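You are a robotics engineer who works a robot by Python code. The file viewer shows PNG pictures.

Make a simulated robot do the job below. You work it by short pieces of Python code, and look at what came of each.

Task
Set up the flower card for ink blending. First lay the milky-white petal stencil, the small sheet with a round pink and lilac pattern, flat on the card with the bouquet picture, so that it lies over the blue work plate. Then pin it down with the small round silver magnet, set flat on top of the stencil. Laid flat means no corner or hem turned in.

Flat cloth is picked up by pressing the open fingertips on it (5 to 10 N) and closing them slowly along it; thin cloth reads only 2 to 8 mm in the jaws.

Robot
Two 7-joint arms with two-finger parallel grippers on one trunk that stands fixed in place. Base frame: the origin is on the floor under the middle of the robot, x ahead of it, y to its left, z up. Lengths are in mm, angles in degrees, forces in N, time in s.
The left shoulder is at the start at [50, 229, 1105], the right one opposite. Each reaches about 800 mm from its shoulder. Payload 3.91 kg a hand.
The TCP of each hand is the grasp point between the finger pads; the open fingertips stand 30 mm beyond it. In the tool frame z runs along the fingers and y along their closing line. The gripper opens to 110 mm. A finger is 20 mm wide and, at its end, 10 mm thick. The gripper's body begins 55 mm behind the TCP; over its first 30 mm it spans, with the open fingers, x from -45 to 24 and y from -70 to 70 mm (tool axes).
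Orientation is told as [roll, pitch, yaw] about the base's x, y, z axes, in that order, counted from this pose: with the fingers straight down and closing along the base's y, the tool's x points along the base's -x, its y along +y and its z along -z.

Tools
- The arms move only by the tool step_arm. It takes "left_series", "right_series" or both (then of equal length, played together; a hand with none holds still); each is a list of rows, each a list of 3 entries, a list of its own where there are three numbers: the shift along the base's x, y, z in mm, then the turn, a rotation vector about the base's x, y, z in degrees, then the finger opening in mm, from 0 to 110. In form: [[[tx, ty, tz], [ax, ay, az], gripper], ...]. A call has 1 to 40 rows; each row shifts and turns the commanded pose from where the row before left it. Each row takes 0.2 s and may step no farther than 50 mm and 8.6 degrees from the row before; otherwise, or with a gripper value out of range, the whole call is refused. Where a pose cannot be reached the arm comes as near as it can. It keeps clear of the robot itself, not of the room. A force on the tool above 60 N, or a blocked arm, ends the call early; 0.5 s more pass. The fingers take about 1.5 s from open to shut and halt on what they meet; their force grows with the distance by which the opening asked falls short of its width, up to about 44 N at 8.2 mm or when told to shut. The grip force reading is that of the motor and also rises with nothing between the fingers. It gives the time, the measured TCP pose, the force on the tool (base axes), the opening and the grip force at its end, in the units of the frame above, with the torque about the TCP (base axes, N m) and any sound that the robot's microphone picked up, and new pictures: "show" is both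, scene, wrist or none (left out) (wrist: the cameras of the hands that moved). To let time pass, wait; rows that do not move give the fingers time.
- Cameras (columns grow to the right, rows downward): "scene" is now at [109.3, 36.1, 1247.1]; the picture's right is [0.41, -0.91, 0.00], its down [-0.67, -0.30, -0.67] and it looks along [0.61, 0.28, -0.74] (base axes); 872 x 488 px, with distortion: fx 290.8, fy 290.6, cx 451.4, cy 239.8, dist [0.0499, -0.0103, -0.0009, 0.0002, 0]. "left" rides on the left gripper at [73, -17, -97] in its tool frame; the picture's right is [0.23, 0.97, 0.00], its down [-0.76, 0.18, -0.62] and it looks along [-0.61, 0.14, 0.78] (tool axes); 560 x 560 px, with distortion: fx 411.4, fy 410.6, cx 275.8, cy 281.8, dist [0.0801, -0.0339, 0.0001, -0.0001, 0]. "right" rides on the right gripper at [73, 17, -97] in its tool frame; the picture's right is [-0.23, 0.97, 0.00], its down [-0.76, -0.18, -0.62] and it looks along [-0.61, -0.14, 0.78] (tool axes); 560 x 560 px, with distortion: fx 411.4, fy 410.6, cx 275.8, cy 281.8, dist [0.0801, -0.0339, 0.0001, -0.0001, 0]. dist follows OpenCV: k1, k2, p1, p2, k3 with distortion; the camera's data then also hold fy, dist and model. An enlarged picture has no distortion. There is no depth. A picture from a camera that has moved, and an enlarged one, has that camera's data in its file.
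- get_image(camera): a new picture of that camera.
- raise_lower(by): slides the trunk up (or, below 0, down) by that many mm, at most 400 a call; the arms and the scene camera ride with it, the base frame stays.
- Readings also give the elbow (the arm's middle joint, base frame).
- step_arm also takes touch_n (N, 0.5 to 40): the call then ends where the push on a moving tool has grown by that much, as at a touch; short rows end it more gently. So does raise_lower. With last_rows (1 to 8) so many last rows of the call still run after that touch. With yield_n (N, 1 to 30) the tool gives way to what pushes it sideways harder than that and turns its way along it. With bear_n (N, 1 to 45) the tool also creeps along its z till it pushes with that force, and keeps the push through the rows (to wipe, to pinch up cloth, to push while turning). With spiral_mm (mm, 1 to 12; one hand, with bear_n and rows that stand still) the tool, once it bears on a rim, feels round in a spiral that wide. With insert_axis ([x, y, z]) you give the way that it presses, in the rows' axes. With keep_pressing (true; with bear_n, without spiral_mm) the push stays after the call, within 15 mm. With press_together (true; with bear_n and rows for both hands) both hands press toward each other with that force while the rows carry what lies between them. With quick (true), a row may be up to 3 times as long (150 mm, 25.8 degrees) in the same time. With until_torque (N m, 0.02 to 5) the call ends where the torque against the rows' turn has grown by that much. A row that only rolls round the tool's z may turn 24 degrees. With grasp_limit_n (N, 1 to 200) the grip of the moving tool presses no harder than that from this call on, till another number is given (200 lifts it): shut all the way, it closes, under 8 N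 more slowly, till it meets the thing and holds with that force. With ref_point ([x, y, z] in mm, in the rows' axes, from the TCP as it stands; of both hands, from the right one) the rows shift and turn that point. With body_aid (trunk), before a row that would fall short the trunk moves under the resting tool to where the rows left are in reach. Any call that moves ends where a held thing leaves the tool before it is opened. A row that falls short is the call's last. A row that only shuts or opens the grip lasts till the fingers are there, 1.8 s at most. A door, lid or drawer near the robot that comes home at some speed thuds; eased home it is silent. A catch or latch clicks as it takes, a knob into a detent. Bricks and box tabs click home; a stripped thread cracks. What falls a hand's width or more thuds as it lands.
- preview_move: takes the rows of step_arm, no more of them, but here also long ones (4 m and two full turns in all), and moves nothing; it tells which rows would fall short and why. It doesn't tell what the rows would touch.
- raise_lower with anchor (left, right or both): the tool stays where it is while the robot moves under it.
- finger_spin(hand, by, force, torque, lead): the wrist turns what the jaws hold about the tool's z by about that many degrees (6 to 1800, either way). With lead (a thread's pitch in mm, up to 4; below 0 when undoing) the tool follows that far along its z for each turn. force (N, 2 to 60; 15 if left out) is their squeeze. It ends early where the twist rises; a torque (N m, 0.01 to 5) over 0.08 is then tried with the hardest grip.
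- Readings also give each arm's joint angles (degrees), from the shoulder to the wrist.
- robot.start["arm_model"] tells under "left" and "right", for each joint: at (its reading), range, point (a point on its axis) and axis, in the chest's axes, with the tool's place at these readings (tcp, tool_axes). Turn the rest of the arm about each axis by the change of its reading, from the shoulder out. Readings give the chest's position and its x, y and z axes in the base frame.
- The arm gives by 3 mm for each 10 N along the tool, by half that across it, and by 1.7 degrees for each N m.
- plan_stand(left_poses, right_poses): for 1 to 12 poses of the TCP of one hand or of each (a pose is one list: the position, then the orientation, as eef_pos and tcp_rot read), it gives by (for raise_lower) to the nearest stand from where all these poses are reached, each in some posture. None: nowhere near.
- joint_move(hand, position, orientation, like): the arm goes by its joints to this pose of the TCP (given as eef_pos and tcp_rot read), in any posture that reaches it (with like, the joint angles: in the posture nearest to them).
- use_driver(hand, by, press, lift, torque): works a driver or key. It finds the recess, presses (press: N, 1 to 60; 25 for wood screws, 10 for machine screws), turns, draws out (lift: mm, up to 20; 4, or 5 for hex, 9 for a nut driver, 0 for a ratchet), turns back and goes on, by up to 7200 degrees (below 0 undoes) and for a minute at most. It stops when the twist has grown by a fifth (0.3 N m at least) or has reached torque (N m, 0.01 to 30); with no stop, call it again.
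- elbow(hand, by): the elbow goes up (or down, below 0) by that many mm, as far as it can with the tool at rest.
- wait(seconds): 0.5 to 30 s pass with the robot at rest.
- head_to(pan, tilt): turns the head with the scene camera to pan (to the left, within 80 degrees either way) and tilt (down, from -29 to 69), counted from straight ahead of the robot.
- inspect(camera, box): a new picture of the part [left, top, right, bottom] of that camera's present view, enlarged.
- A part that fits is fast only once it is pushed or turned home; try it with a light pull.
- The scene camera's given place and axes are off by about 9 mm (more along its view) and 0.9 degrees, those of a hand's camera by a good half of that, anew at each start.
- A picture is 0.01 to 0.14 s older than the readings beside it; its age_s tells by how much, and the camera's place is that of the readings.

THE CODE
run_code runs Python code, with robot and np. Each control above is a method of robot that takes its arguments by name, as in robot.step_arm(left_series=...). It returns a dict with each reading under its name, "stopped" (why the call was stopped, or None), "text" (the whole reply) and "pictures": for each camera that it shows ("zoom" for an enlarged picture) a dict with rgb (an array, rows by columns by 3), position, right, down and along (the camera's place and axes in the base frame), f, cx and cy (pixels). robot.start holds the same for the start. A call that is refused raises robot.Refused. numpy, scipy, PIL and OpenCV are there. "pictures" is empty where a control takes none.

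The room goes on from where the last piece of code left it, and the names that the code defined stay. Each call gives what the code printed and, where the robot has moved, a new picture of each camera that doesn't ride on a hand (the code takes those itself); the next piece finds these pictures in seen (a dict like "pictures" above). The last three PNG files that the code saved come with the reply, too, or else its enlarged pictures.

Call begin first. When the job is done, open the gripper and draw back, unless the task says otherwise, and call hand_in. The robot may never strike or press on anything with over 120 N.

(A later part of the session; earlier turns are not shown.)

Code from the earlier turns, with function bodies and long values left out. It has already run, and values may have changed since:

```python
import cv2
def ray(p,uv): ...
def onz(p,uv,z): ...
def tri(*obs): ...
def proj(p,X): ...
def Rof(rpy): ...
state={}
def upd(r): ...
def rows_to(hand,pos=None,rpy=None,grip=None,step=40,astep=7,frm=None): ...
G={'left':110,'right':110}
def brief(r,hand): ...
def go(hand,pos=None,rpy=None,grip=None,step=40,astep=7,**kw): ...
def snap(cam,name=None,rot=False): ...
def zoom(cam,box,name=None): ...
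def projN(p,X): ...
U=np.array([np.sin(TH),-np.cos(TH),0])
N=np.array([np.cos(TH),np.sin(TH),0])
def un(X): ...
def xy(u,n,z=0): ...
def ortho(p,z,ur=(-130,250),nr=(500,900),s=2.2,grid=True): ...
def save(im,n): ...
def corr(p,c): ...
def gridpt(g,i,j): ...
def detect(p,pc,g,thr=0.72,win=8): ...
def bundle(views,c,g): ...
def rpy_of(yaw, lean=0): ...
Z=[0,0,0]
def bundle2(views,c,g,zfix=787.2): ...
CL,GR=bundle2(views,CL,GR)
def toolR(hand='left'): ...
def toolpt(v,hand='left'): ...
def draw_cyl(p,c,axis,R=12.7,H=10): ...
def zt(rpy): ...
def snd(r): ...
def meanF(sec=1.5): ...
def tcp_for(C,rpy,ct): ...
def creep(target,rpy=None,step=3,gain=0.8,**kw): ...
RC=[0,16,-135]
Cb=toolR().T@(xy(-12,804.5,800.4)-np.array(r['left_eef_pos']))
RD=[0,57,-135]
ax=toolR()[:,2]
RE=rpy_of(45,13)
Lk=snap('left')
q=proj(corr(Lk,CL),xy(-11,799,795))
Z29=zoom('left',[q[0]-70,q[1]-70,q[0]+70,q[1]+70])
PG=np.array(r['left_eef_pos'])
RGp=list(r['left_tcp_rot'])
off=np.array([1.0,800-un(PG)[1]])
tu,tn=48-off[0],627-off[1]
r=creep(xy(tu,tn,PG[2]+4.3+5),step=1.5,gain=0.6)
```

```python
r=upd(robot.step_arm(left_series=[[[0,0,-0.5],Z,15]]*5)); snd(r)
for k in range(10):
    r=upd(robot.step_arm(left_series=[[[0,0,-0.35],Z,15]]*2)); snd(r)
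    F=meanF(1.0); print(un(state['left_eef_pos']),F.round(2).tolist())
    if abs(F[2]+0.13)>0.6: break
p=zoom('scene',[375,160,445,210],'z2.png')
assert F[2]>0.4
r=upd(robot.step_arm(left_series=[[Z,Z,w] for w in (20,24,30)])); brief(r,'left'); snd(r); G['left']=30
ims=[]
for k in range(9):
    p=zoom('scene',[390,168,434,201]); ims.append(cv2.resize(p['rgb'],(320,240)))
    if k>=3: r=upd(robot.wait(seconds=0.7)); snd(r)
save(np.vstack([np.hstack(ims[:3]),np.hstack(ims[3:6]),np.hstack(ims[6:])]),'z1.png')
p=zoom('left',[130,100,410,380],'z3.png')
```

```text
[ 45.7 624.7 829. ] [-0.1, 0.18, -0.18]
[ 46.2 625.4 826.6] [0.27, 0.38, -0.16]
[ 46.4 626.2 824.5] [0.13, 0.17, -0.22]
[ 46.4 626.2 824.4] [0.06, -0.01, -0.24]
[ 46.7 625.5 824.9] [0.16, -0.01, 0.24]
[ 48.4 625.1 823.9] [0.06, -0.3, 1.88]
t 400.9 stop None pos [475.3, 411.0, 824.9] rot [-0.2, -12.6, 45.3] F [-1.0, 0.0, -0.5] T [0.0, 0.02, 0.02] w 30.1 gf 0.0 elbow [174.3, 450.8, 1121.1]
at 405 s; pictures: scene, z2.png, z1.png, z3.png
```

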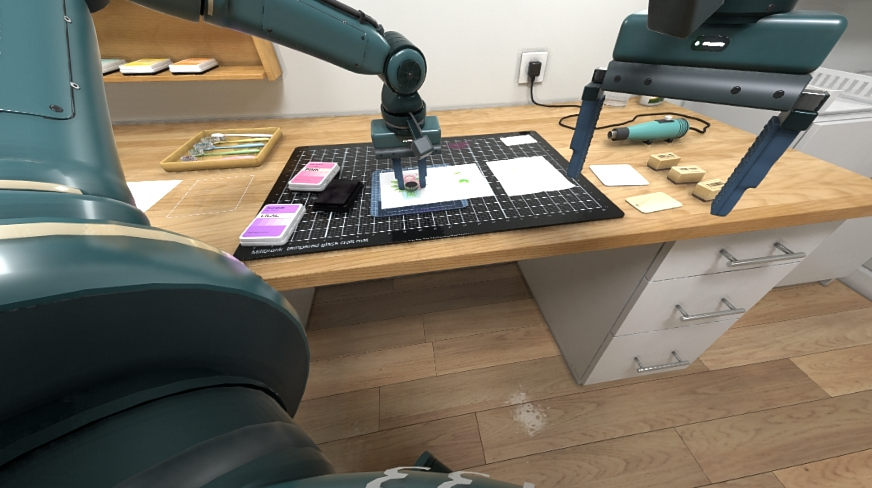

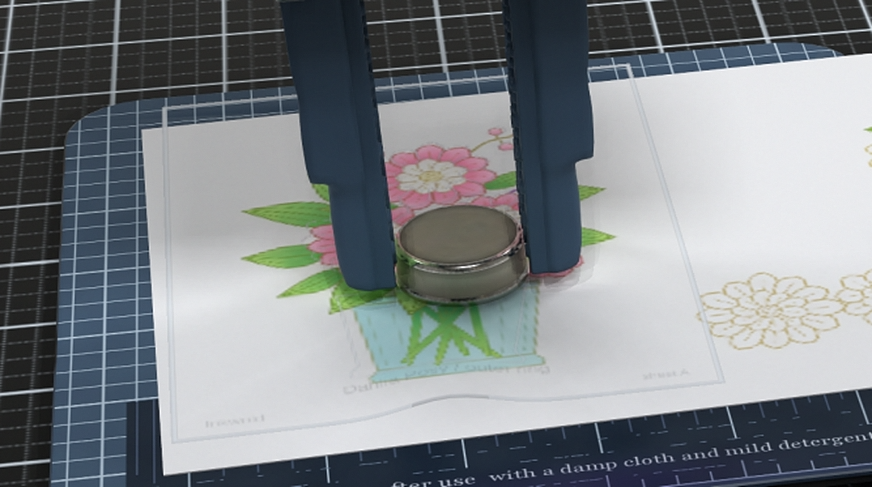

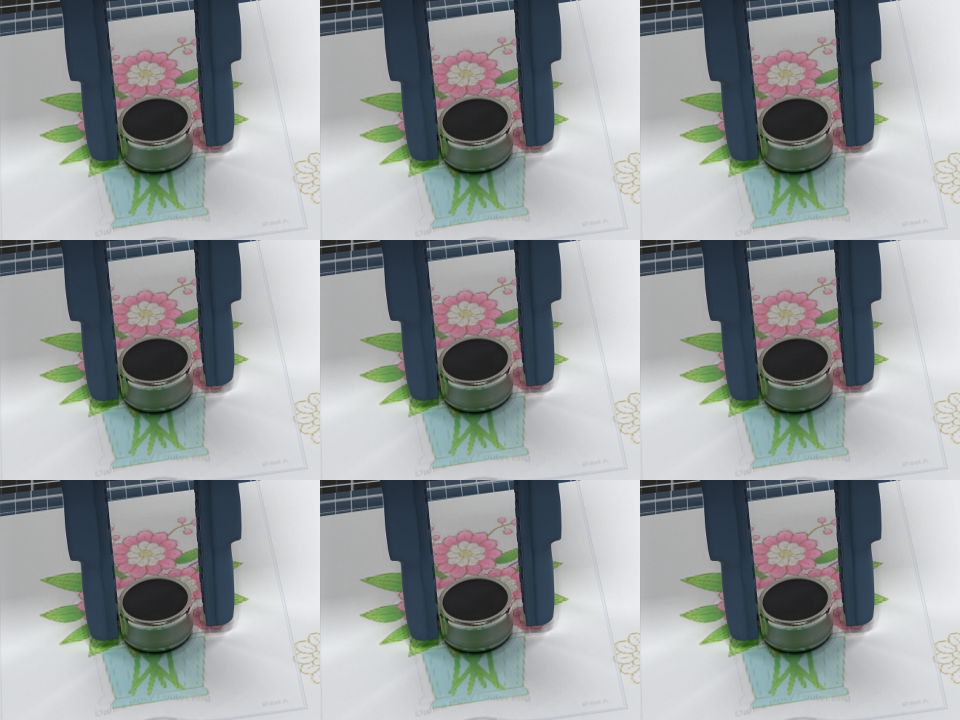

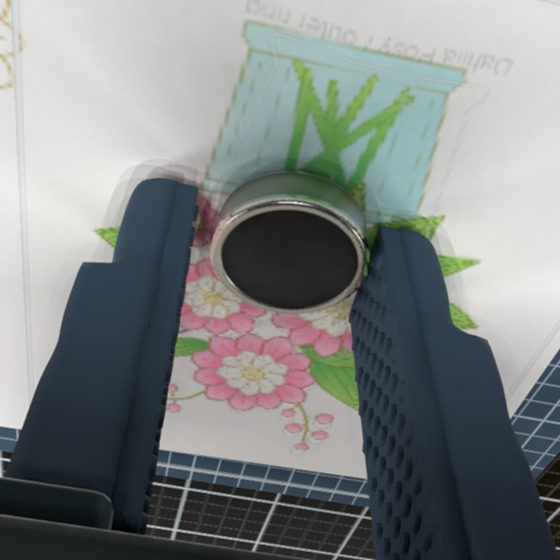

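```python
print('free',meanF(2).round(2).tolist())
r=upd(robot.step_arm(left_series=[[xy(-1,0,0).tolist(),Z,30]]+[[Z,Z,w] for w in (25,21,15,15)],grasp_limit_n=18)); brief(r,'left'); snd(r); G['left']=15
print('gripped',meanF(2).round(2).tolist())
for k in range(7):
    r=upd(robot.step_arm(left_series=[[[0,0,0.4],Z,15]]*2)); snd(r)
    F=meanF(1.5); print(un(state['left_eef_pos']),F.round(2).tolist(),state['left_width'])
p=zoom('scene',[375,160,445,210],'z2.png')
p=zoom('left',[130,100,410,380],'z3.png')
```

```text
free [0.22, -0.13, 0.12]
t 408.5 stop None pos [473.7, 410.7, 824.9] rot [-0.2, -12.6, 45.3] F [-0.4, -0.5, 0.8] T [0.04, 0.06, 0.01] w 25.8 gf 15.5 elbow [175.8, 452.5, 1121.2]
gripped [-0.02, -0.2, -0.08]
[ 44.5 625.4 824.9] [-0.06, -0.21, 0.04] 25.8
[ 45.  625.8 825.2] [-0.16, 0.05, -0.3] 25.8
[ 46.4 625.8 826. ] [-0.15, 0.2, -0.23] 25.8
[ 46.1 624.9 827.3] [-0.18, -0.11, -0.38] 25.8
[ 46.7 626.4 827.6] [0.07, -0.07, -0.49] 25.8
[ 46.3 624.  829.4] [-0.01, 0.05, -0.1] 25.8
[ 46.  625.4 828.8] [-0.14, -0.14, -0.17] 25.8
at 425 s; pictures: scene, z2.png, z3.png
```

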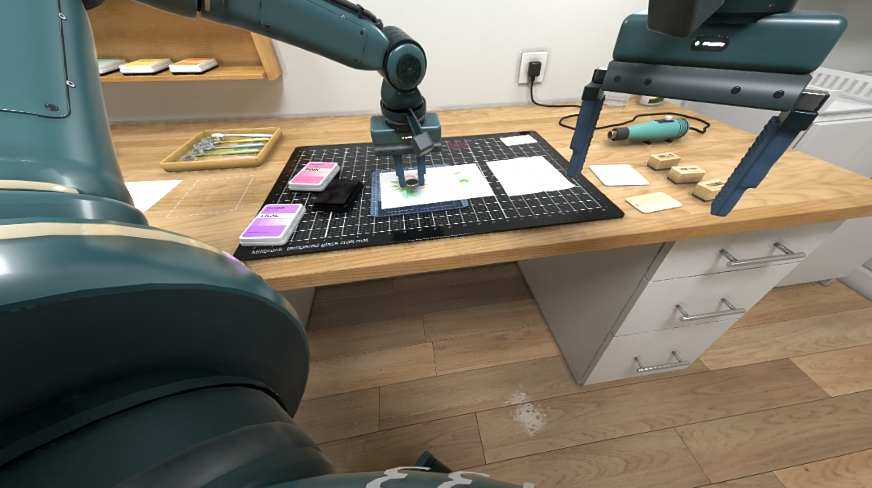

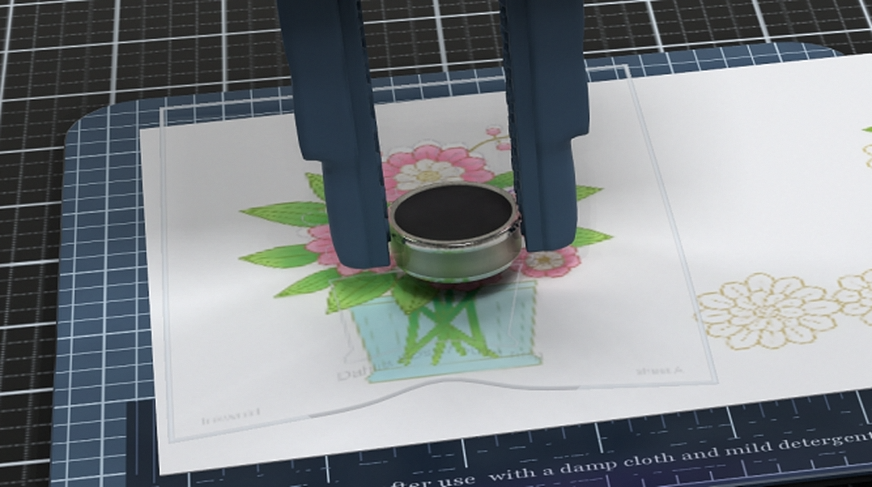

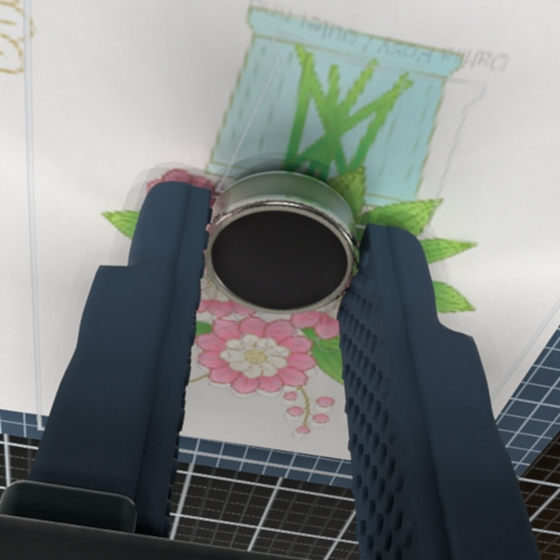

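```python
def setdown(thr=0.6,nmax=14):
    for k in range(nmax):
        r=upd(robot.step_arm(left_series=[[[0,0,-0.35],Z,15]]*2)); snd(r)
        F=meanF(1.0); print(un(state['left_eef_pos']),F.round(2).tolist())
        if F[2]+0.15>thr: return True
    return False
def watch(box=[390,168,434,201],name='z1.png',n=6):
    ims=[]
    for k in range(n):
        p=zoom('scene',box); ims.append(cv2.resize(p['rgb'],(320,240)))
        if k>=1: r=upd(robot.wait(seconds=0.7)); snd(r)
    save(np.vstack([np.hstack(ims[i:i+3]) for i in range(0,n,3)]),name)
assert setdown(1.2)
r=upd(robot.step_arm(left_series=[[Z,Z,w] for w in (20,24,30)])); brief(r,'left'); snd(r); G['left']=30
watch()
p=zoom('left',[130,100,410,380],'z3.png')
```

```text
[ 45.9 624.2 828.5] [-0.16, 0.08, -0.1]
[ 44.6 625.4 828.7] [0.15, 0.13, -0.15]
[ 44.6 625.4 828.7] [0.11, 0.08, -0.36]
[ 45.5 626.1 827.6] [0.22, -0.11, -0.38]
[ 45.3 625.9 825. ] [-0.01, 0.14, 0.02]
[ 45.3 625.9 825. ] [-0.02, -0.01, -0.11]
[ 44.8 624.2 824.2] [-0.04, 0.07, -0.03]
[ 44.8 624.2 824.3] [-0.06, -0.13, -0.12]
[ 47.  624.7 824.1] [0.14, -0.12, 0.39]
[ 47.1 624.7 824. ] [-0.05, -0.09, 0.93]
[ 47.  624.5 824. ] [-0.03, -0.48, 2.2]
t 443.7 stop None pos [474.7, 410.1, 823.1] rot [-0.3, -12.6, 45.3] F [0.2, 0.6, 0.0] T [0.0, 0.02, -0.02] w 30.0 gf 0.1 elbow [175.7, 450.3, 1118.5]
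at 447 s; pictures: scene, z1.png, z3.png
```

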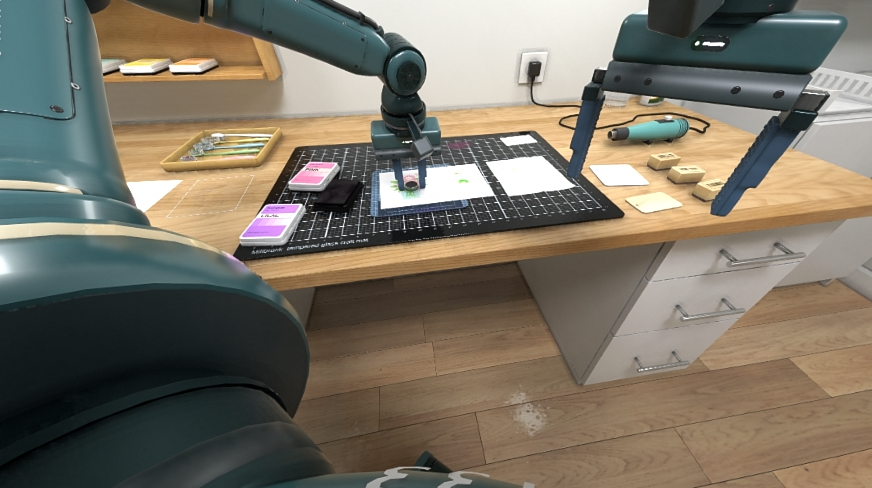

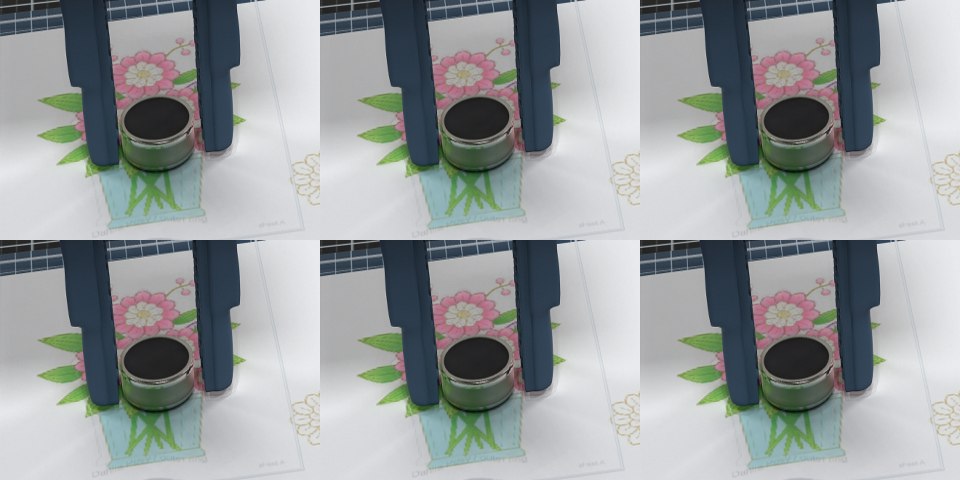

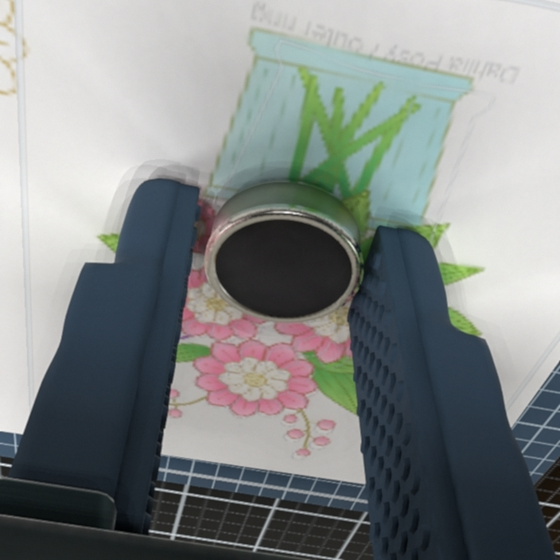

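```python
def pick_flat33(M,zs):
    RA=rpy_of(45,33); s,c=np.sin(np.radians(33)),np.cos(np.radians(33))
    nT=M[1]-(30*s-9*c)-1.5; zT=zs+30*c+9*s
    r=go('left',xy(M[0]-1,nT,852),RA,grip=50,step=8,astep=3)
    r=creep(xy(M[0]-1,nT,zT+9),step=3,gain=0.7)
    r=creep(xy(M[0]-1,nT,zT+1.2),step=0.8,gain=0.5,touch_n=2.0)
    r=upd(robot.step_arm(left_series=[[Z,Z,w] for w in (45,40,35,31,28,25,21,15,15)],grasp_limit_n=20)); brief(r,'left'); snd(r); G['left']=15
    r=upd(robot.step_arm(left_series=[[[0,0,2.5],Z,15]]*6)); brief(r,'left'); snd(r)
    assert r['left_width']>24
def to_rim():
    Ct=np.array([6.1,0,26.0])
    r=go('left',xy(-10,780,846),rpy_of(45,25),step=10,astep=3); snd(r)
    ax=toolR()[:,2]
    r=upd(robot.step_arm(left_series=[[Z,(ax*180/24).tolist(),15]]*24)); brief(r,'left'); snd(r)
    assert r['left_width']>24 and not r['stopped']
    RB=[0,55.5,-135]
    r=go('left',tcp_for(xy(-10,803,822),RB,Ct),RB,step=6,astep=2.5); snd(r)
    assert r['left_width']>24 and not r['stopped']
    r=upd(robot.step_arm(left_series=[[[0,0,-2.5],Z,15]]*5+[[Z,Z,15]],touch_n=3)); brief(r,'left')
    r=upd(robot.step_arm(left_series=[[[0,0,-0.7],Z,15]]*20,touch_n=2.5)); brief(r,'left'); snd(r)
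    print(un(toolpt(Ct))); assert r['stopped'] and un(toolpt(Ct))[2]<804.5
    r=upd(robot.step_arm(left_series=[[Z,Z,w] for w in (24,28,31,34,37,40,44,48,48)])); brief(r,'left'); snd(r); G['left']=48
    r=upd(robot.wait(seconds=1))
r=upd(robot.step_arm(left_series=[[Z,Z,40],[Z,Z,50]]+[[[0,0,3],Z,50]]*4+[[[0,0,8],Z,50]]*2)); G['left']=50; brief(r,'left')
Lk=snap('left'); q=proj(corr(Lk,CL),xy(47,628,800))
Zk=zoom('left',[q[0]-70,q[1]-70,q[0]+70,q[1]+70])
save(ortho(corr(Zk,CL),801.3,(20,80),(600,660),8),'o1.png')
pick_flat33([47,628],791.5)
p=zoom('left',[170,140,370,340],'z2.png')
```

```text
t 449.6 stop None pos [475.5, 410.3, 851.6] rot [-0.3, -12.6, 45.3] F [-0.1, -0.4, 0.0] T [-0.02, 0.0, -0.03] w 50.0 gf 0.1 elbow [167.5, 449.2, 1127.8]
t 451.4 stop None pos [469.9, 404.3, 853.0] rot [-0.2, -32.9, 45.0] F [-0.6, -0.4, -1.0] T [-0.01, -0.03, -0.03] w 50.0 gf 0.0 elbow [150.5, 455.1, 1131.8]
t 453.6 stop None pos [467.5, 403.9, 829.3] rot [0.1, -32.9, 45.0] F [-0.2, -0.2, 0.4] T [0.01, 0.0, 0.01] w 50.0 gf 0.1 elbow [157.4, 457.7, 1127.8]
[ 45.  616.2 829.3]
t 456.0 stop None pos [468.1, 402.7, 824.3] rot [0.1, -33.1, 45.0] F [-0.7, 0.8, 0.8] T [-0.01, 0.02, -0.03] w 50.0 gf 0.0 elbow [162.9, 453.2, 1125.5]
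[ 46.2 615.7 824.3]
t 458.8 stop None pos [467.0, 402.8, 822.9] rot [-0.1, -33.5, 45.1] F [0.6, 0.1, -0.6] T [0.03, -0.01, -0.03] w 25.4 gf 17.4 elbow [161.3, 455.0, 1125.9]
t 460.3 stop None pos [468.7, 404.6, 838.2] rot [-0.1, -33.5, 45.1] F [0.1, -0.5, -0.4] T [-0.01, 0.01, -0.01] w 25.4 gf 17.1 elbow [153.7, 455.9, 1130.0]
at 460 s; pictures: scene, o1.png, z2.png
```

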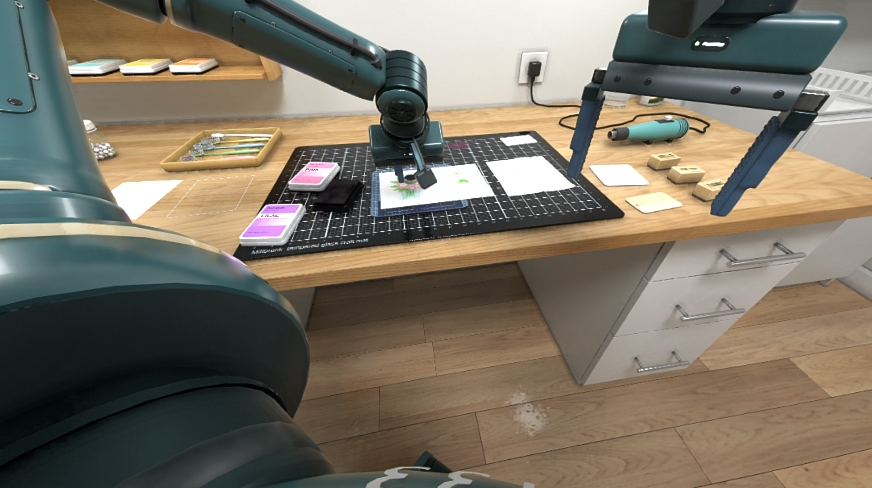

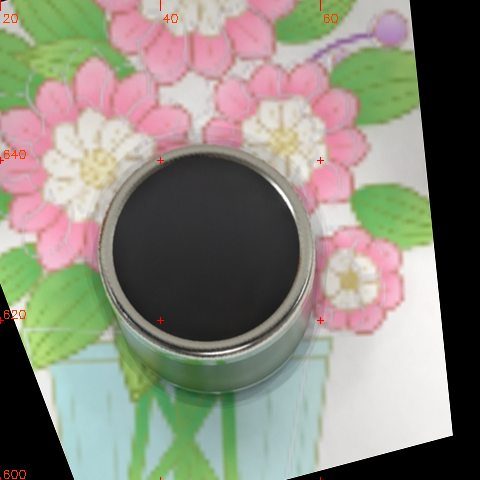

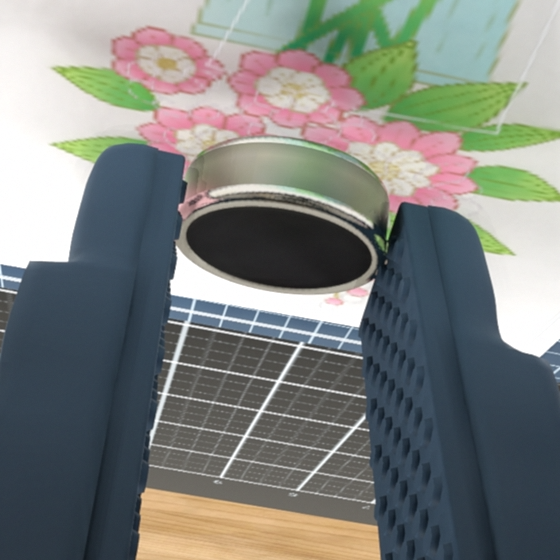

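```python
r=go('left',xy(-10,775,836),rpy_of(45,33.5),step=14); snd(r)
r=upd(robot.step_arm(left_series=[[[0,0,-3],Z,15]]*3)); brief(r,'left')
r=upd(robot.wait(seconds=4)); brief(r,'left')
p=zoom('left',[170,140,370,340],'z2.png')
```

```text
t 463.1 stop None pos [540.6, 554.2, 835.7] rot [-0.2, -33.5, 45.1] F [0.1, 1.1, 0.1] T [-0.02, 0.01, 0.03] w 25.4 gf 17.1 elbow [181.3, 475.2, 1080.3]
t 463.9 stop None pos [540.5, 553.9, 825.5] rot [-0.1, -33.5, 45.0] F [0.0, 0.1, -0.4] T [0.02, 0.04, -0.04] w 25.4 gf 17.3 elbow [181.2, 478.1, 1077.9]
t 467.9 stop None pos [540.5, 553.8, 825.8] rot [0.1, -33.4, 45.1] F [1.0, -0.1, 0.6] T [0.03, 0.01, 0.06] w 25.4 gf 16.9 elbow [181.2, 478.1, 1077.9]
at 468 s; pictures: scene, z2.png
```

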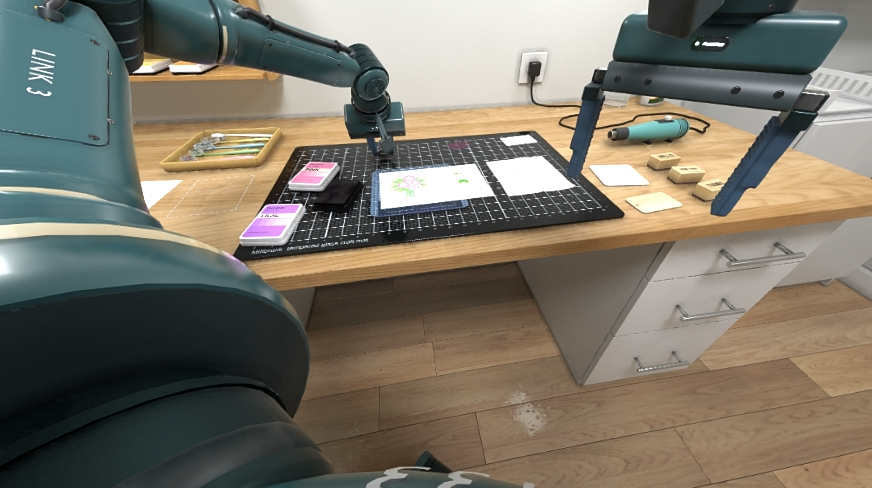

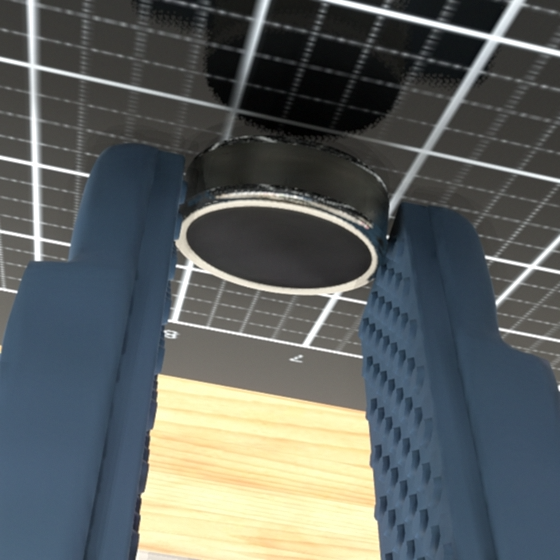

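```python
r=upd(robot.step_arm(left_series=[[[0,0,4],Z,15]]*3))
try: to_rim()
except AssertionError: print('ASSERT')
p=zoom('left',[150,120,390,360],'z2.png')
```

```text
t 469.8 stop None pos [544.0, 559.0, 846.7] rot [0.2, -24.9, 45.0] F [0.1, 0.5, -1.0] T [0.01, -0.05, -0.03] w 25.4 gf 17.3 elbow [194.2, 473.5, 1075.8]
t 474.9 stop None pos [543.8, 560.5, 846.1] rot [-0.4, 24.7, -135.3] F [-0.3, 1.1, -0.7] T [-0.04, 0.02, 0.04] w 25.4 gf 17.3 elbow [190.8, 484.8, 1055.8]
t 477.9 stop None pos [543.0, 555.6, 831.7] rot [0.4, 55.6, -134.6] F [0.3, -0.9, 0.2] T [-0.04, -0.03, 0.0] w 25.4 gf 17.0 elbow [159.8, 501.5, 1041.3]
t 479.3 stop None pos [542.3, 556.5, 819.9] rot [0.5, 55.6, -134.5] F [0.3, 0.1, -0.3] T [0.0, 0.01, 0.0] w 25.4 gf 16.5 elbow [159.0, 504.7, 1039.6]
t 481.8 stop stopped in row 10 (left hand): the force on the tool changed by as much as was asked; the commanded pose now lies on the row's line, as far along as the tool got pos [542.3, 557.6, 815.6] rot [0.5, 55.6, -134.5] F [-0.2, -0.8, 0.8] T [0.0, -0.03, 0.01] w 25.4 gf 17.7 elbow [162.2, 504.4, 1037.9]
[-10.8 802.6 805.9]
ASSERT
at 482 s; pictures: scene, z2.png
```

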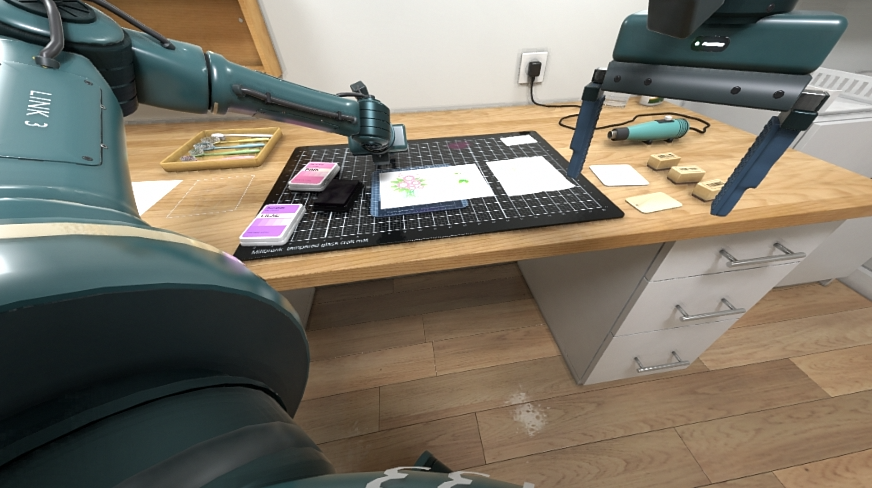

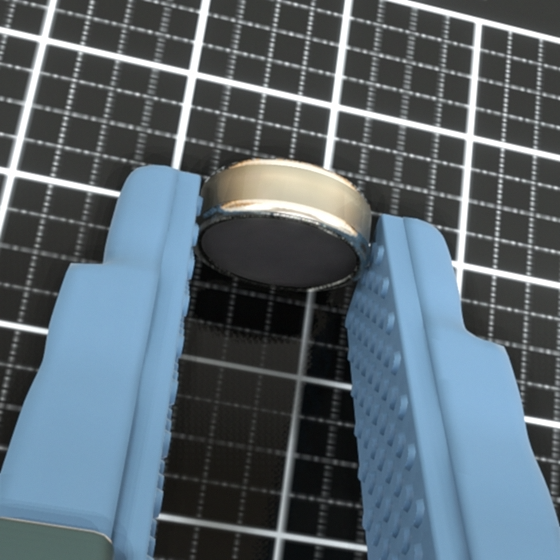

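```python
r=upd(robot.step_arm(left_series=[[Z,Z,w] for w in (24,28,31,34,37,40,44,48,48)])); brief(r,'left'); snd(r); G['left']=48
r=upd(robot.wait(seconds=1))
r=upd(robot.step_arm(left_series=[[[0,0,4],Z,48]]*6)); brief(r,'left')
RC=[0,16,-135]; Cb=np.array([0,0,22.])
r=go('left',tcp_for(xy(-11,804,800.4+28),RC,Cb),RC,step=6,astep=3)
Lk=snap('left'); q=proj(corr(Lk,CL),xy(-11,804,800))
Zk=zoom('left',[q[0]-70,q[1]-70,q[0]+70,q[1]+70])
save(ortho(corr(Zk,CL),800.4,(-40,20),(775,835),8),'o1.png')
```

```text
t 483.9 stop None pos [541.9, 557.2, 816.1] rot [0.5, 55.6, -134.5] F [0.6, 0.0, -0.2] T [-0.03, 0.0, -0.01] w 47.7 gf 0.1 elbow [162.2, 504.4, 1037.9]
t 486.4 stop None pos [542.7, 556.8, 838.7] rot [0.5, 55.6, -134.5] F [0.6, -0.8, 0.3] T [-0.02, 0.01, 0.03] w 47.7 gf 0.1 elbow [152.4, 505.6, 1043.3]
t 489.5 stop None pos [556.1, 572.1, 850.0] rot [0.0, 16.2, -135.1] F [0.2, -0.8, 0.0] T [0.01, -0.01, 0.01] w 47.7 gf 0.0 elbow [228.6, 464.5, 1051.6]
at 490 s; pictures: scene, o1.png
```

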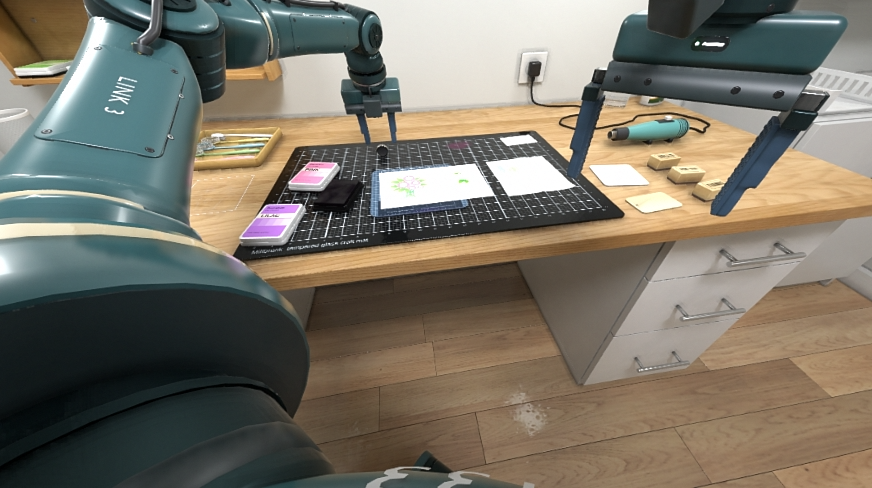

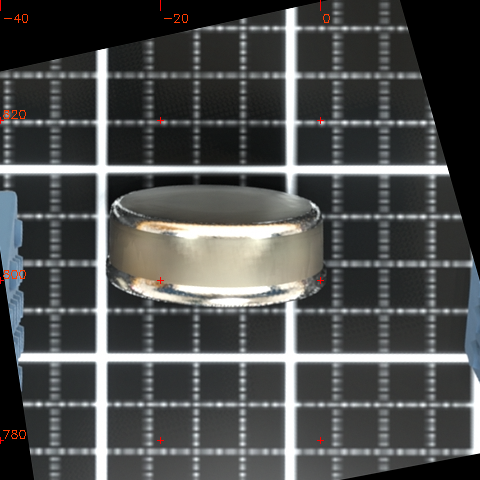

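```python
def rim_to_flat(mu,mn):
    r=creep(xy(mu+1,mn-6,830),step=4,gain=0.7)
    r=creep(xy(mu+1,mn-6,820.8),step=1,gain=0.6,touch_n=2.5)
    r=upd(robot.step_arm(left_series=[[Z,Z,w] for w in (44,40,35,31,28,25,21,15,15)],grasp_limit_n=22)); brief(r,'left'); snd(r); G['left']=15
    Cb=toolR().T@(xy(mu,mn,800.4)-np.array(r['left_eef_pos'])); Cb[1]=0; print(Cb)
    r=upd(robot.step_arm(left_series=[[[0,0,3],Z,15]]*5)); brief(r,'left'); snd(r)
    assert r['left_width']>24
    RD=[0,57,-135]
    r=go('left',tcp_for(xy(-12,803,816),RD,Cb),RD,step=6,astep=3); snd(r)
    assert r['left_width']>24
    r=upd(robot.step_arm(left_series=[[[0,0,-2.5],Z,15]]*4+[[Z,Z,15]],touch_n=3)); brief(r,'left')
    r=upd(robot.step_arm(left_series=[[[0,0,-0.7],Z,15]]*18,touch_n=2.5)); brief(r,'left'); snd(r)
    print(un(toolpt(Cb))); assert r['stopped'] and un(toolpt(Cb))[2]<803
    r=upd(robot.step_arm(left_series=[[Z,Z,w] for w in (24,28,31,34,37,40,44,48,48)])); brief(r,'left'); snd(r); G['left']=48
    r=upd(robot.wait(seconds=1))
    r=upd(robot.step_arm(left_series=[[[0,0,4],Z,48]]*3+[[[0,0,10],Z,48]]*3))
    r=go('left',xy(-10,775,870),[0,20,-135],step=8,astep=5)
    ax=toolR()[:,2]
    r=upd(robot.step_arm(left_series=[[Z,(-ax*180/14).tolist(),48]]*14))
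    r=go('left',xy(-12,793,848),rpy_of(45,13),step=6,astep=4)
    Lk=snap('left'); q=proj(corr(Lk,CL),xy(-11,799,795))
    Zk=zoom('left',[q[0]-70,q[1]-70,q[0]+70,q[1]+70])
    save(ortho(corr(Zk,CL),797,(-40,20),(770,830),8),'o1.png')
rim_to_flat(-13,804.5)
p=zoom('scene',[355,135,485,220],'z3.png')
```

```text
t 491.2 stop None pos [557.6, 572.3, 830.3] rot [0.0, 16.3, -135.1] F [-0.3, 0.9, 0.4] T [0.02, 0.03, 0.01] w 47.7 gf 0.0 elbow [229.8, 466.4, 1039.5]
[-10.4 799.  830.3]
t 493.8 stop None pos [555.6, 573.4, 821.7] rot [0.0, 16.3, -135.1] F [0.2, -0.7, 0.6] T [-0.01, 0.01, 0.03] w 47.7 gf 0.2 elbow [227.6, 465.9, 1037.8]
[-12.6 798.3 821.7]
t 496.2 stop None pos [555.5, 573.4, 821.9] rot [0.0, 16.3, -135.1] F [-1.2, -0.6, -0.3] T [0.03, 0.03, 0.02] w 25.8 gf 18.5 elbow [227.6, 465.9, 1037.8]
[-0.   0.  22.4]
t 497.6 stop None pos [555.6, 572.7, 835.4] rot [0.0, 16.3, -135.1] F [-0.7, -0.9, 0.4] T [-0.02, -0.02, 0.01] w 25.8 gf 19.5 elbow [224.7, 463.7, 1042.6]
t 500.7 stop None pos [545.1, 562.2, 829.0] rot [0.7, 56.6, -134.5] F [-0.1, -0.3, -0.7] T [0.01, -0.03, -0.02] w 25.8 gf 19.4 elbow [157.7, 498.2, 1050.1]
t 502.0 stop None pos [545.6, 562.6, 820.9] rot [0.7, 56.6, -134.5] F [-0.4, -0.8, -0.9] T [0.0, -0.02, 0.0] w 25.8 gf 19.3 elbow [162.2, 499.1, 1046.7]
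t 505.6 stop stopped in row 16 (left hand): the force on the tool changed by as much as was asked; the commanded pose now lies on the row's line, as far along as the tool got pos [547.2, 562.1, 810.9] rot [0.4, 56.8, -134.7] F [-0.1, 0.0, 0.8] T [0.02, -0.02, 0.01] w 25.8 gf 19.2 elbow [168.0, 500.1, 1047.4]
[-10.5 803.1 798.6]
t 508.1 stop None pos [547.0, 562.0, 810.9] rot [0.4, 56.8, -134.7] F [-0.1, 0.2, -0.9] T [-0.02, -0.01, -0.01] w 47.9 gf 0.0 elbow [167.5, 499.3, 1044.7]
t 512.7 stop None pos [540.3, 553.7, 872.1] rot [0.1, 19.9, -135.1] F [0.5, 0.9, 0.1] T [-0.02, -0.01, 0.01] w 47.9 gf 0.1 elbow [197.0, 469.0, 1069.4]
t 517.5 stop None pos [550.4, 570.7, 844.8] rot [-0.2, -13.2, 45.1] F [0.2, 0.5, -0.7] T [0.03, 0.02, 0.01] w 47.9 gf 0.0 elbow [235.6, 445.0, 1071.1]
at 518 s; pictures: scene, o1.png, z3.png
```

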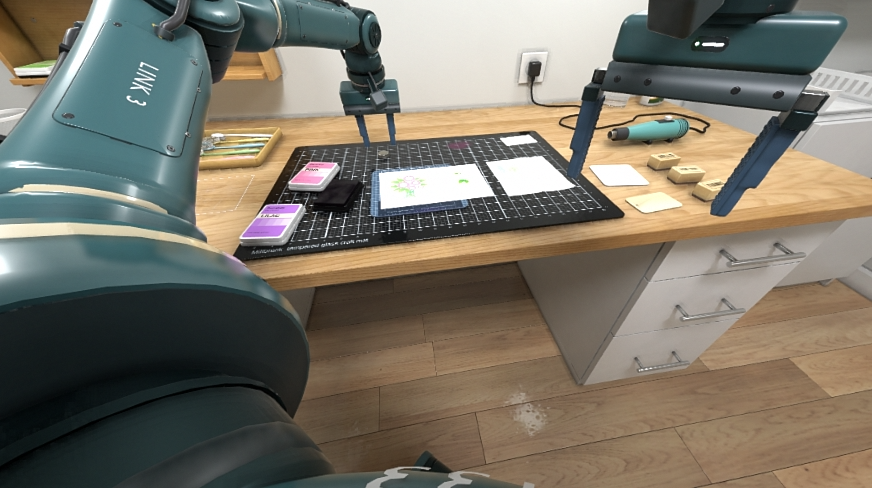

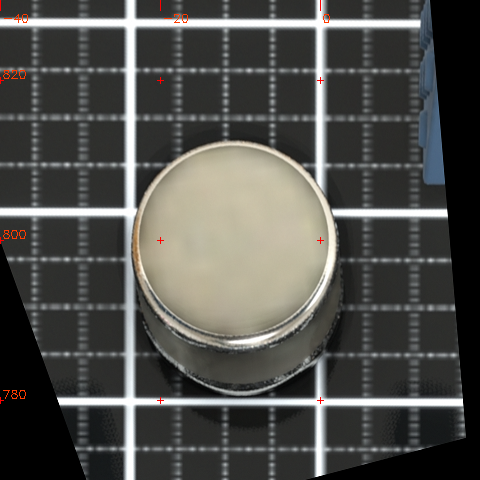

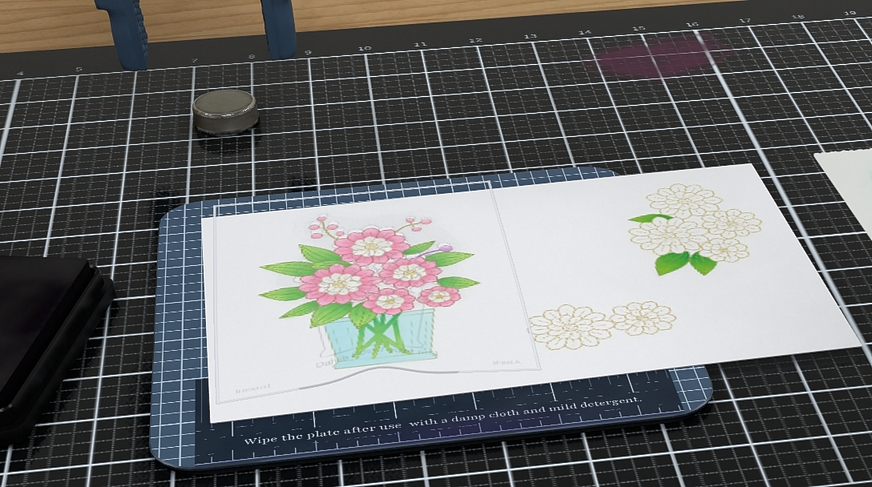

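```python
def pick_upright(mu,mn):
    global PG,RGp
    r=go('left',xy(mu-0.8,mn-4,838),rpy_of(45,13),step=4,astep=2)
    r=creep(xy(mu-0.8,mn-4,827),step=3,gain=0.6)
    r=creep(xy(mu-0.8,mn-4,820.3),step=1,gain=0.6,touch_n=2.5)
    r=upd(robot.step_arm(left_series=[[Z,Z,w] for w in (44,40,35,31,28,25,21,15,15)],grasp_limit_n=18)); brief(r,'left'); snd(r); G['left']=15
    PG=np.array(r['left_eef_pos']); RGp=list(r['left_tcp_rot'])
    r=upd(robot.step_arm(left_series=[[[0,0,3],Z,15]]*4+[[[0,0,6],Z,15]]*2)); brief(r,'left'); snd(r)
    assert r['left_width']>24
    return np.array([1.0,mn-un(PG)[1]])
def over(u,n,off):
    tu,tn=u-off[0],n-off[1]
    r=go('left',xy(tu,tn,846),RGp,step=12); snd(r)
    r=creep(xy(tu,tn,836),step=3,gain=0.6)
    r=creep(xy(tu,tn,PG[2]+4.0+4),step=1.5,gain=0.6)
off=pick_upright(-10.8,799.5)
over(8,686,off)
p=zoom('left',[100,80,440,420],'z2.png')
p=zoom('scene',[360,145,430,195],'z3.png')
```

```text
t 518.3 stop None pos [555.6, 570.4, 841.0] rot [-0.1, -12.6, 45.0] F [-0.5, 0.0, -0.4] T [0.02, 0.04, 0.01] w 47.9 gf 0.1 elbow [245.6, 443.9, 1057.9]
t 519.7 stop None pos [553.6, 571.8, 827.0] rot [-0.2, -12.6, 45.2] F [0.3, 0.9, -0.3] T [0.0, -0.04, -0.02] w 47.9 gf 0.0 elbow [241.2, 442.3, 1057.3]
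[-12.9 795.8 827. ]
t 521.7 stop None pos [554.1, 570.2, 819.8] rot [-0.1, -12.6, 45.1] F [0.6, -0.5, -0.7] T [0.0, 0.02, 0.01] w 47.9 gf 0.2 elbow [242.4, 447.8, 1054.3]
[-11.4 795.  819.8]
t 524.1 stop None pos [554.1, 570.1, 819.8] rot [0.4, -12.7, 45.0] F [0.1, 0.0, -0.7] T [0.01, 0.01, 0.01] w 25.9 gf 15.3 elbow [243.5, 446.8, 1056.4]
t 525.8 stop None pos [555.0, 568.9, 843.4] rot [0.4, -12.7, 45.0] F [-0.2, 0.3, 0.1] T [0.01, 0.0, 0.02] w 25.9 gf 15.4 elbow [243.1, 441.3, 1060.9]
t 528.1 stop None pos [489.2, 479.6, 846.1] rot [0.3, -12.8, 45.1] F [-0.8, -1.2, -0.1] T [0.01, -0.02, 0.03] w 25.9 gf 15.6 elbow [170.9, 453.8, 1122.7]
t 529.4 stop None pos [485.3, 477.0, 836.0] rot [0.3, -12.8, 45.1] F [0.2, -0.8, -0.1] T [-0.04, 0.01, 0.0] w 25.9 gf 15.5 elbow [172.0, 454.3, 1121.4]
[  5.9 680.4 836. ]
t 531.1 stop None pos [485.0, 478.1, 829.0] rot [0.3, -12.8, 45.1] F [-1.3, 0.7, 0.5] T [0.0, -0.02, -0.04] w 25.9 gf 15.4 elbow [176.5, 455.5, 1116.6]
[  4.9 681.  829. ]
at 531 s; pictures: scene, z2.png, z3.png
```

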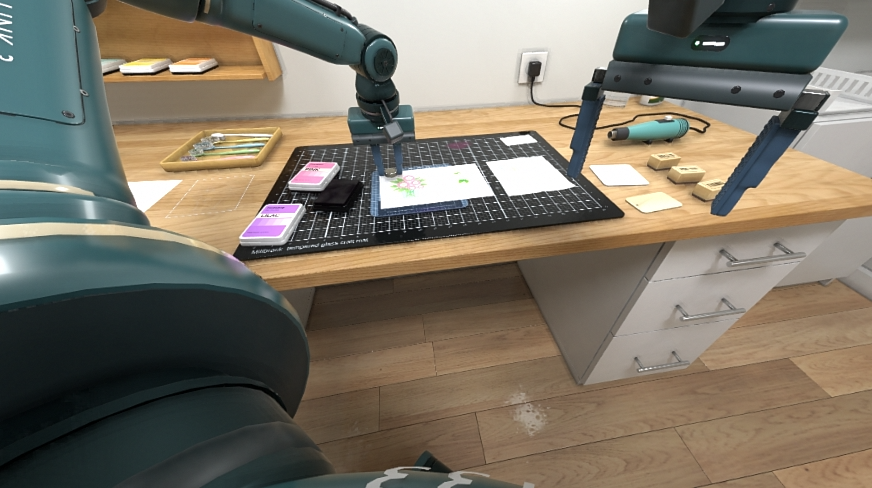

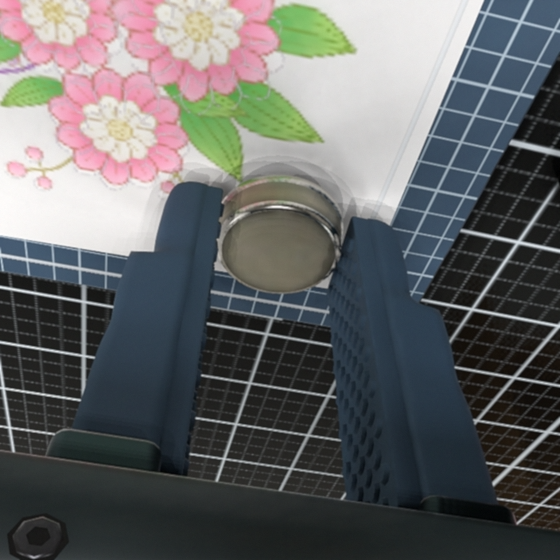

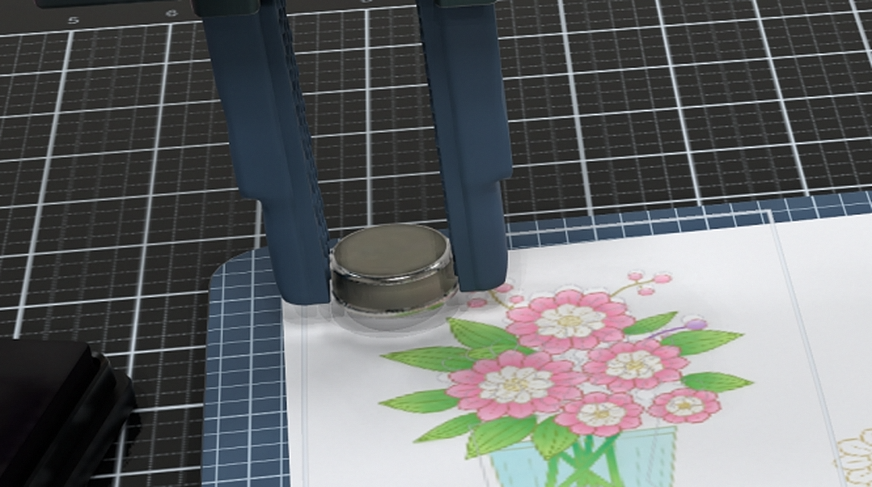

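```python
r=upd(robot.step_arm(left_series=[[xy(0.4,0,-0.5).tolist(),Z,15]]*5)); snd(r)
assert setdown(0.7)
p=zoom('scene',[360,145,430,195],'z2.png')
r=upd(robot.step_arm(left_series=[[Z,Z,w] for w in (20,24,30)])); brief(r,'left'); snd(r); G['left']=30
watch([370,156,414,189])
p=zoom('left',[130,100,410,380],'z3.png')
```

```text
[  8.8 679.5 825.9] [-0.01, 0.38, -0.17]
[  9.8 679.5 824.8] [0.12, -0.03, -0.38]
[  8.3 680.9 823.4] [0.34, -0.02, -0.12]
[  8.3 680.9 823.4] [0.01, -0.08, 0.0]
[  8.3 680.6 822.7] [0.21, 0.1, 1.27]
t 541.7 stop None pos [486.8, 475.2, 822.5] rot [0.2, -12.7, 45.1] F [0.0, -0.1, 1.5] T [-0.02, -0.01, -0.03] w 29.9 gf 0.1 elbow [177.0, 454.2, 1116.8]
at 545 s; pictures: scene, z2.png, z1.png, z3.png
```

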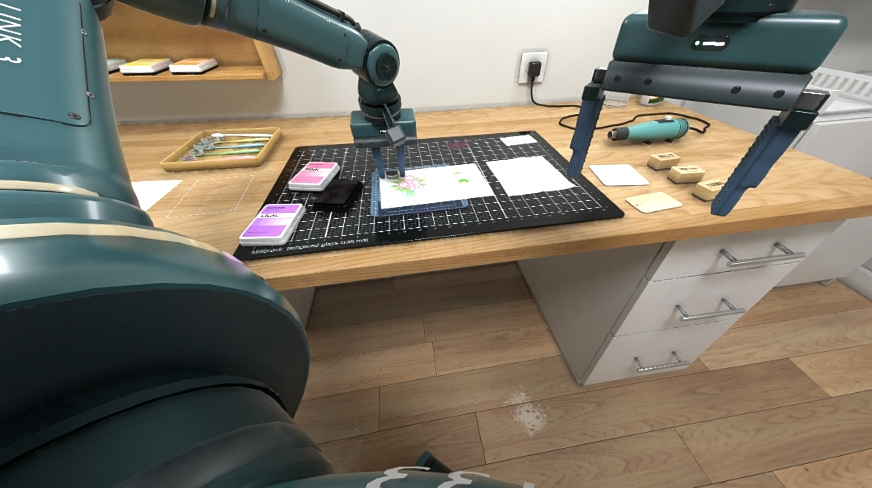

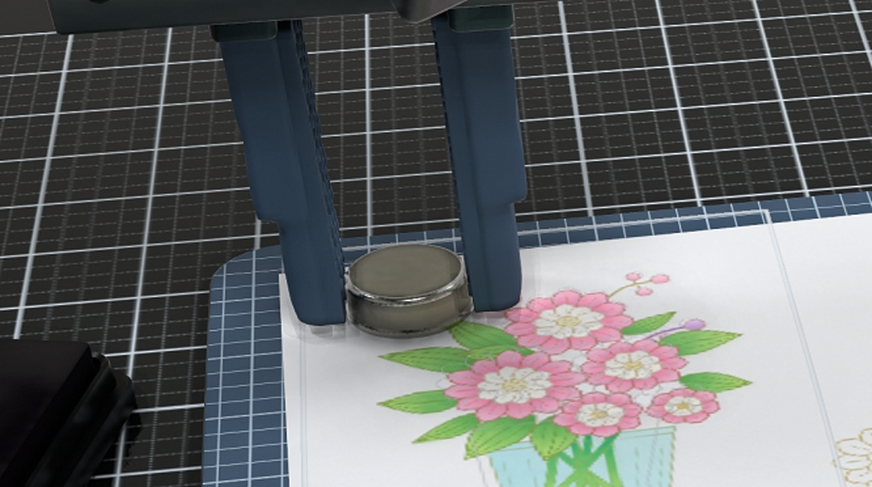

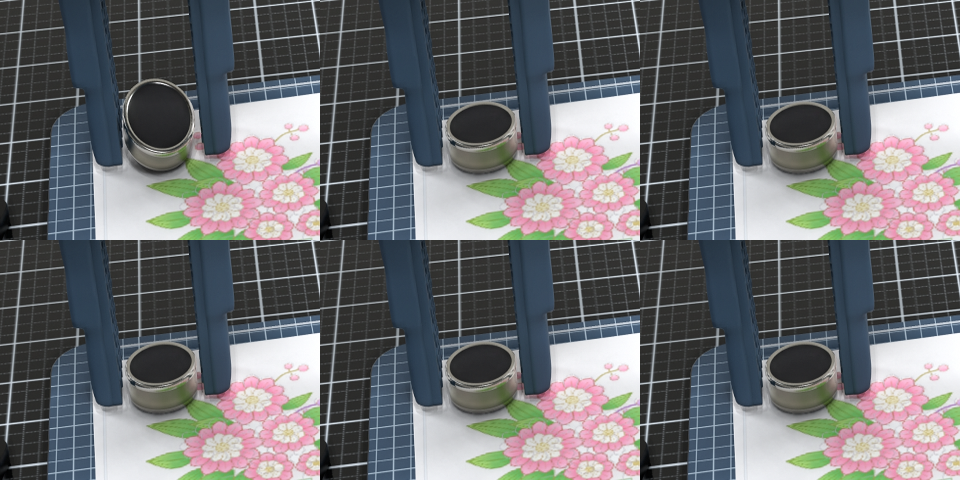

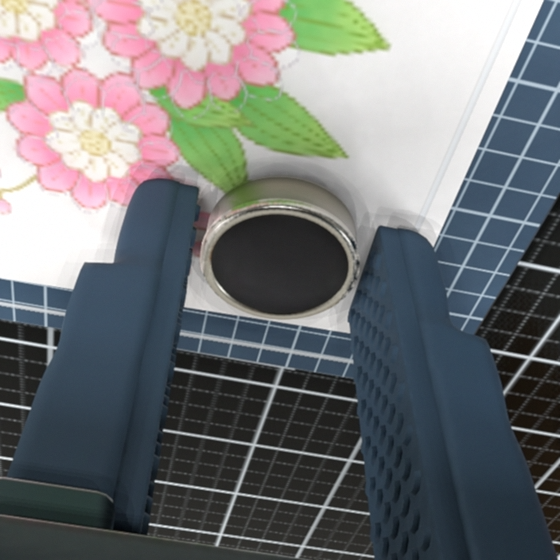

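```python
r=upd(robot.step_arm(left_series=[[[0,0,1.0],Z,30]]*2)); 
print(un(state['left_eef_pos']),meanF(1.5).round(2).tolist())
pa=zoom('scene',[360,145,480,225],'z1.png')
for k in range(5):
    r=upd(robot.step_arm(left_series=[[xy(0.5,0,0).tolist(),Z,30]]*2)); snd(r)
    F=meanF(1.0); print(un(state['left_eef_pos']),'Fu %.2f Fn %.2f Fz %.2f'%(F@U,F@N,F[2]))
    if abs(F@U)>2.5: break
pb=zoom('scene',[360,145,480,225],'z2.png')
p=zoom('left',[130,100,410,380],'z3.png')
```

```text
[  8.6 680.4 824.4] [0.11, -0.1, 0.02]
[  9.5 680.7 825.6] Fu -0.05 Fn 0.15 Fz 0.18
[ 10.5 679.9 824.7] Fu -0.26 Fn -0.01 Fz -0.02
[ 13.1 680.4 825. ] Fu -0.11 Fn -0.11 Fz -0.02
[ 13.4 681.2 824.4] Fu 0.06 Fn -0.04 Fz 0.07
[ 14.4 679.  825.4] Fu -0.16 Fn 0.15 Fz 0.09
at 556 s; pictures: scene, z1.png, z2.png, z3.png
```

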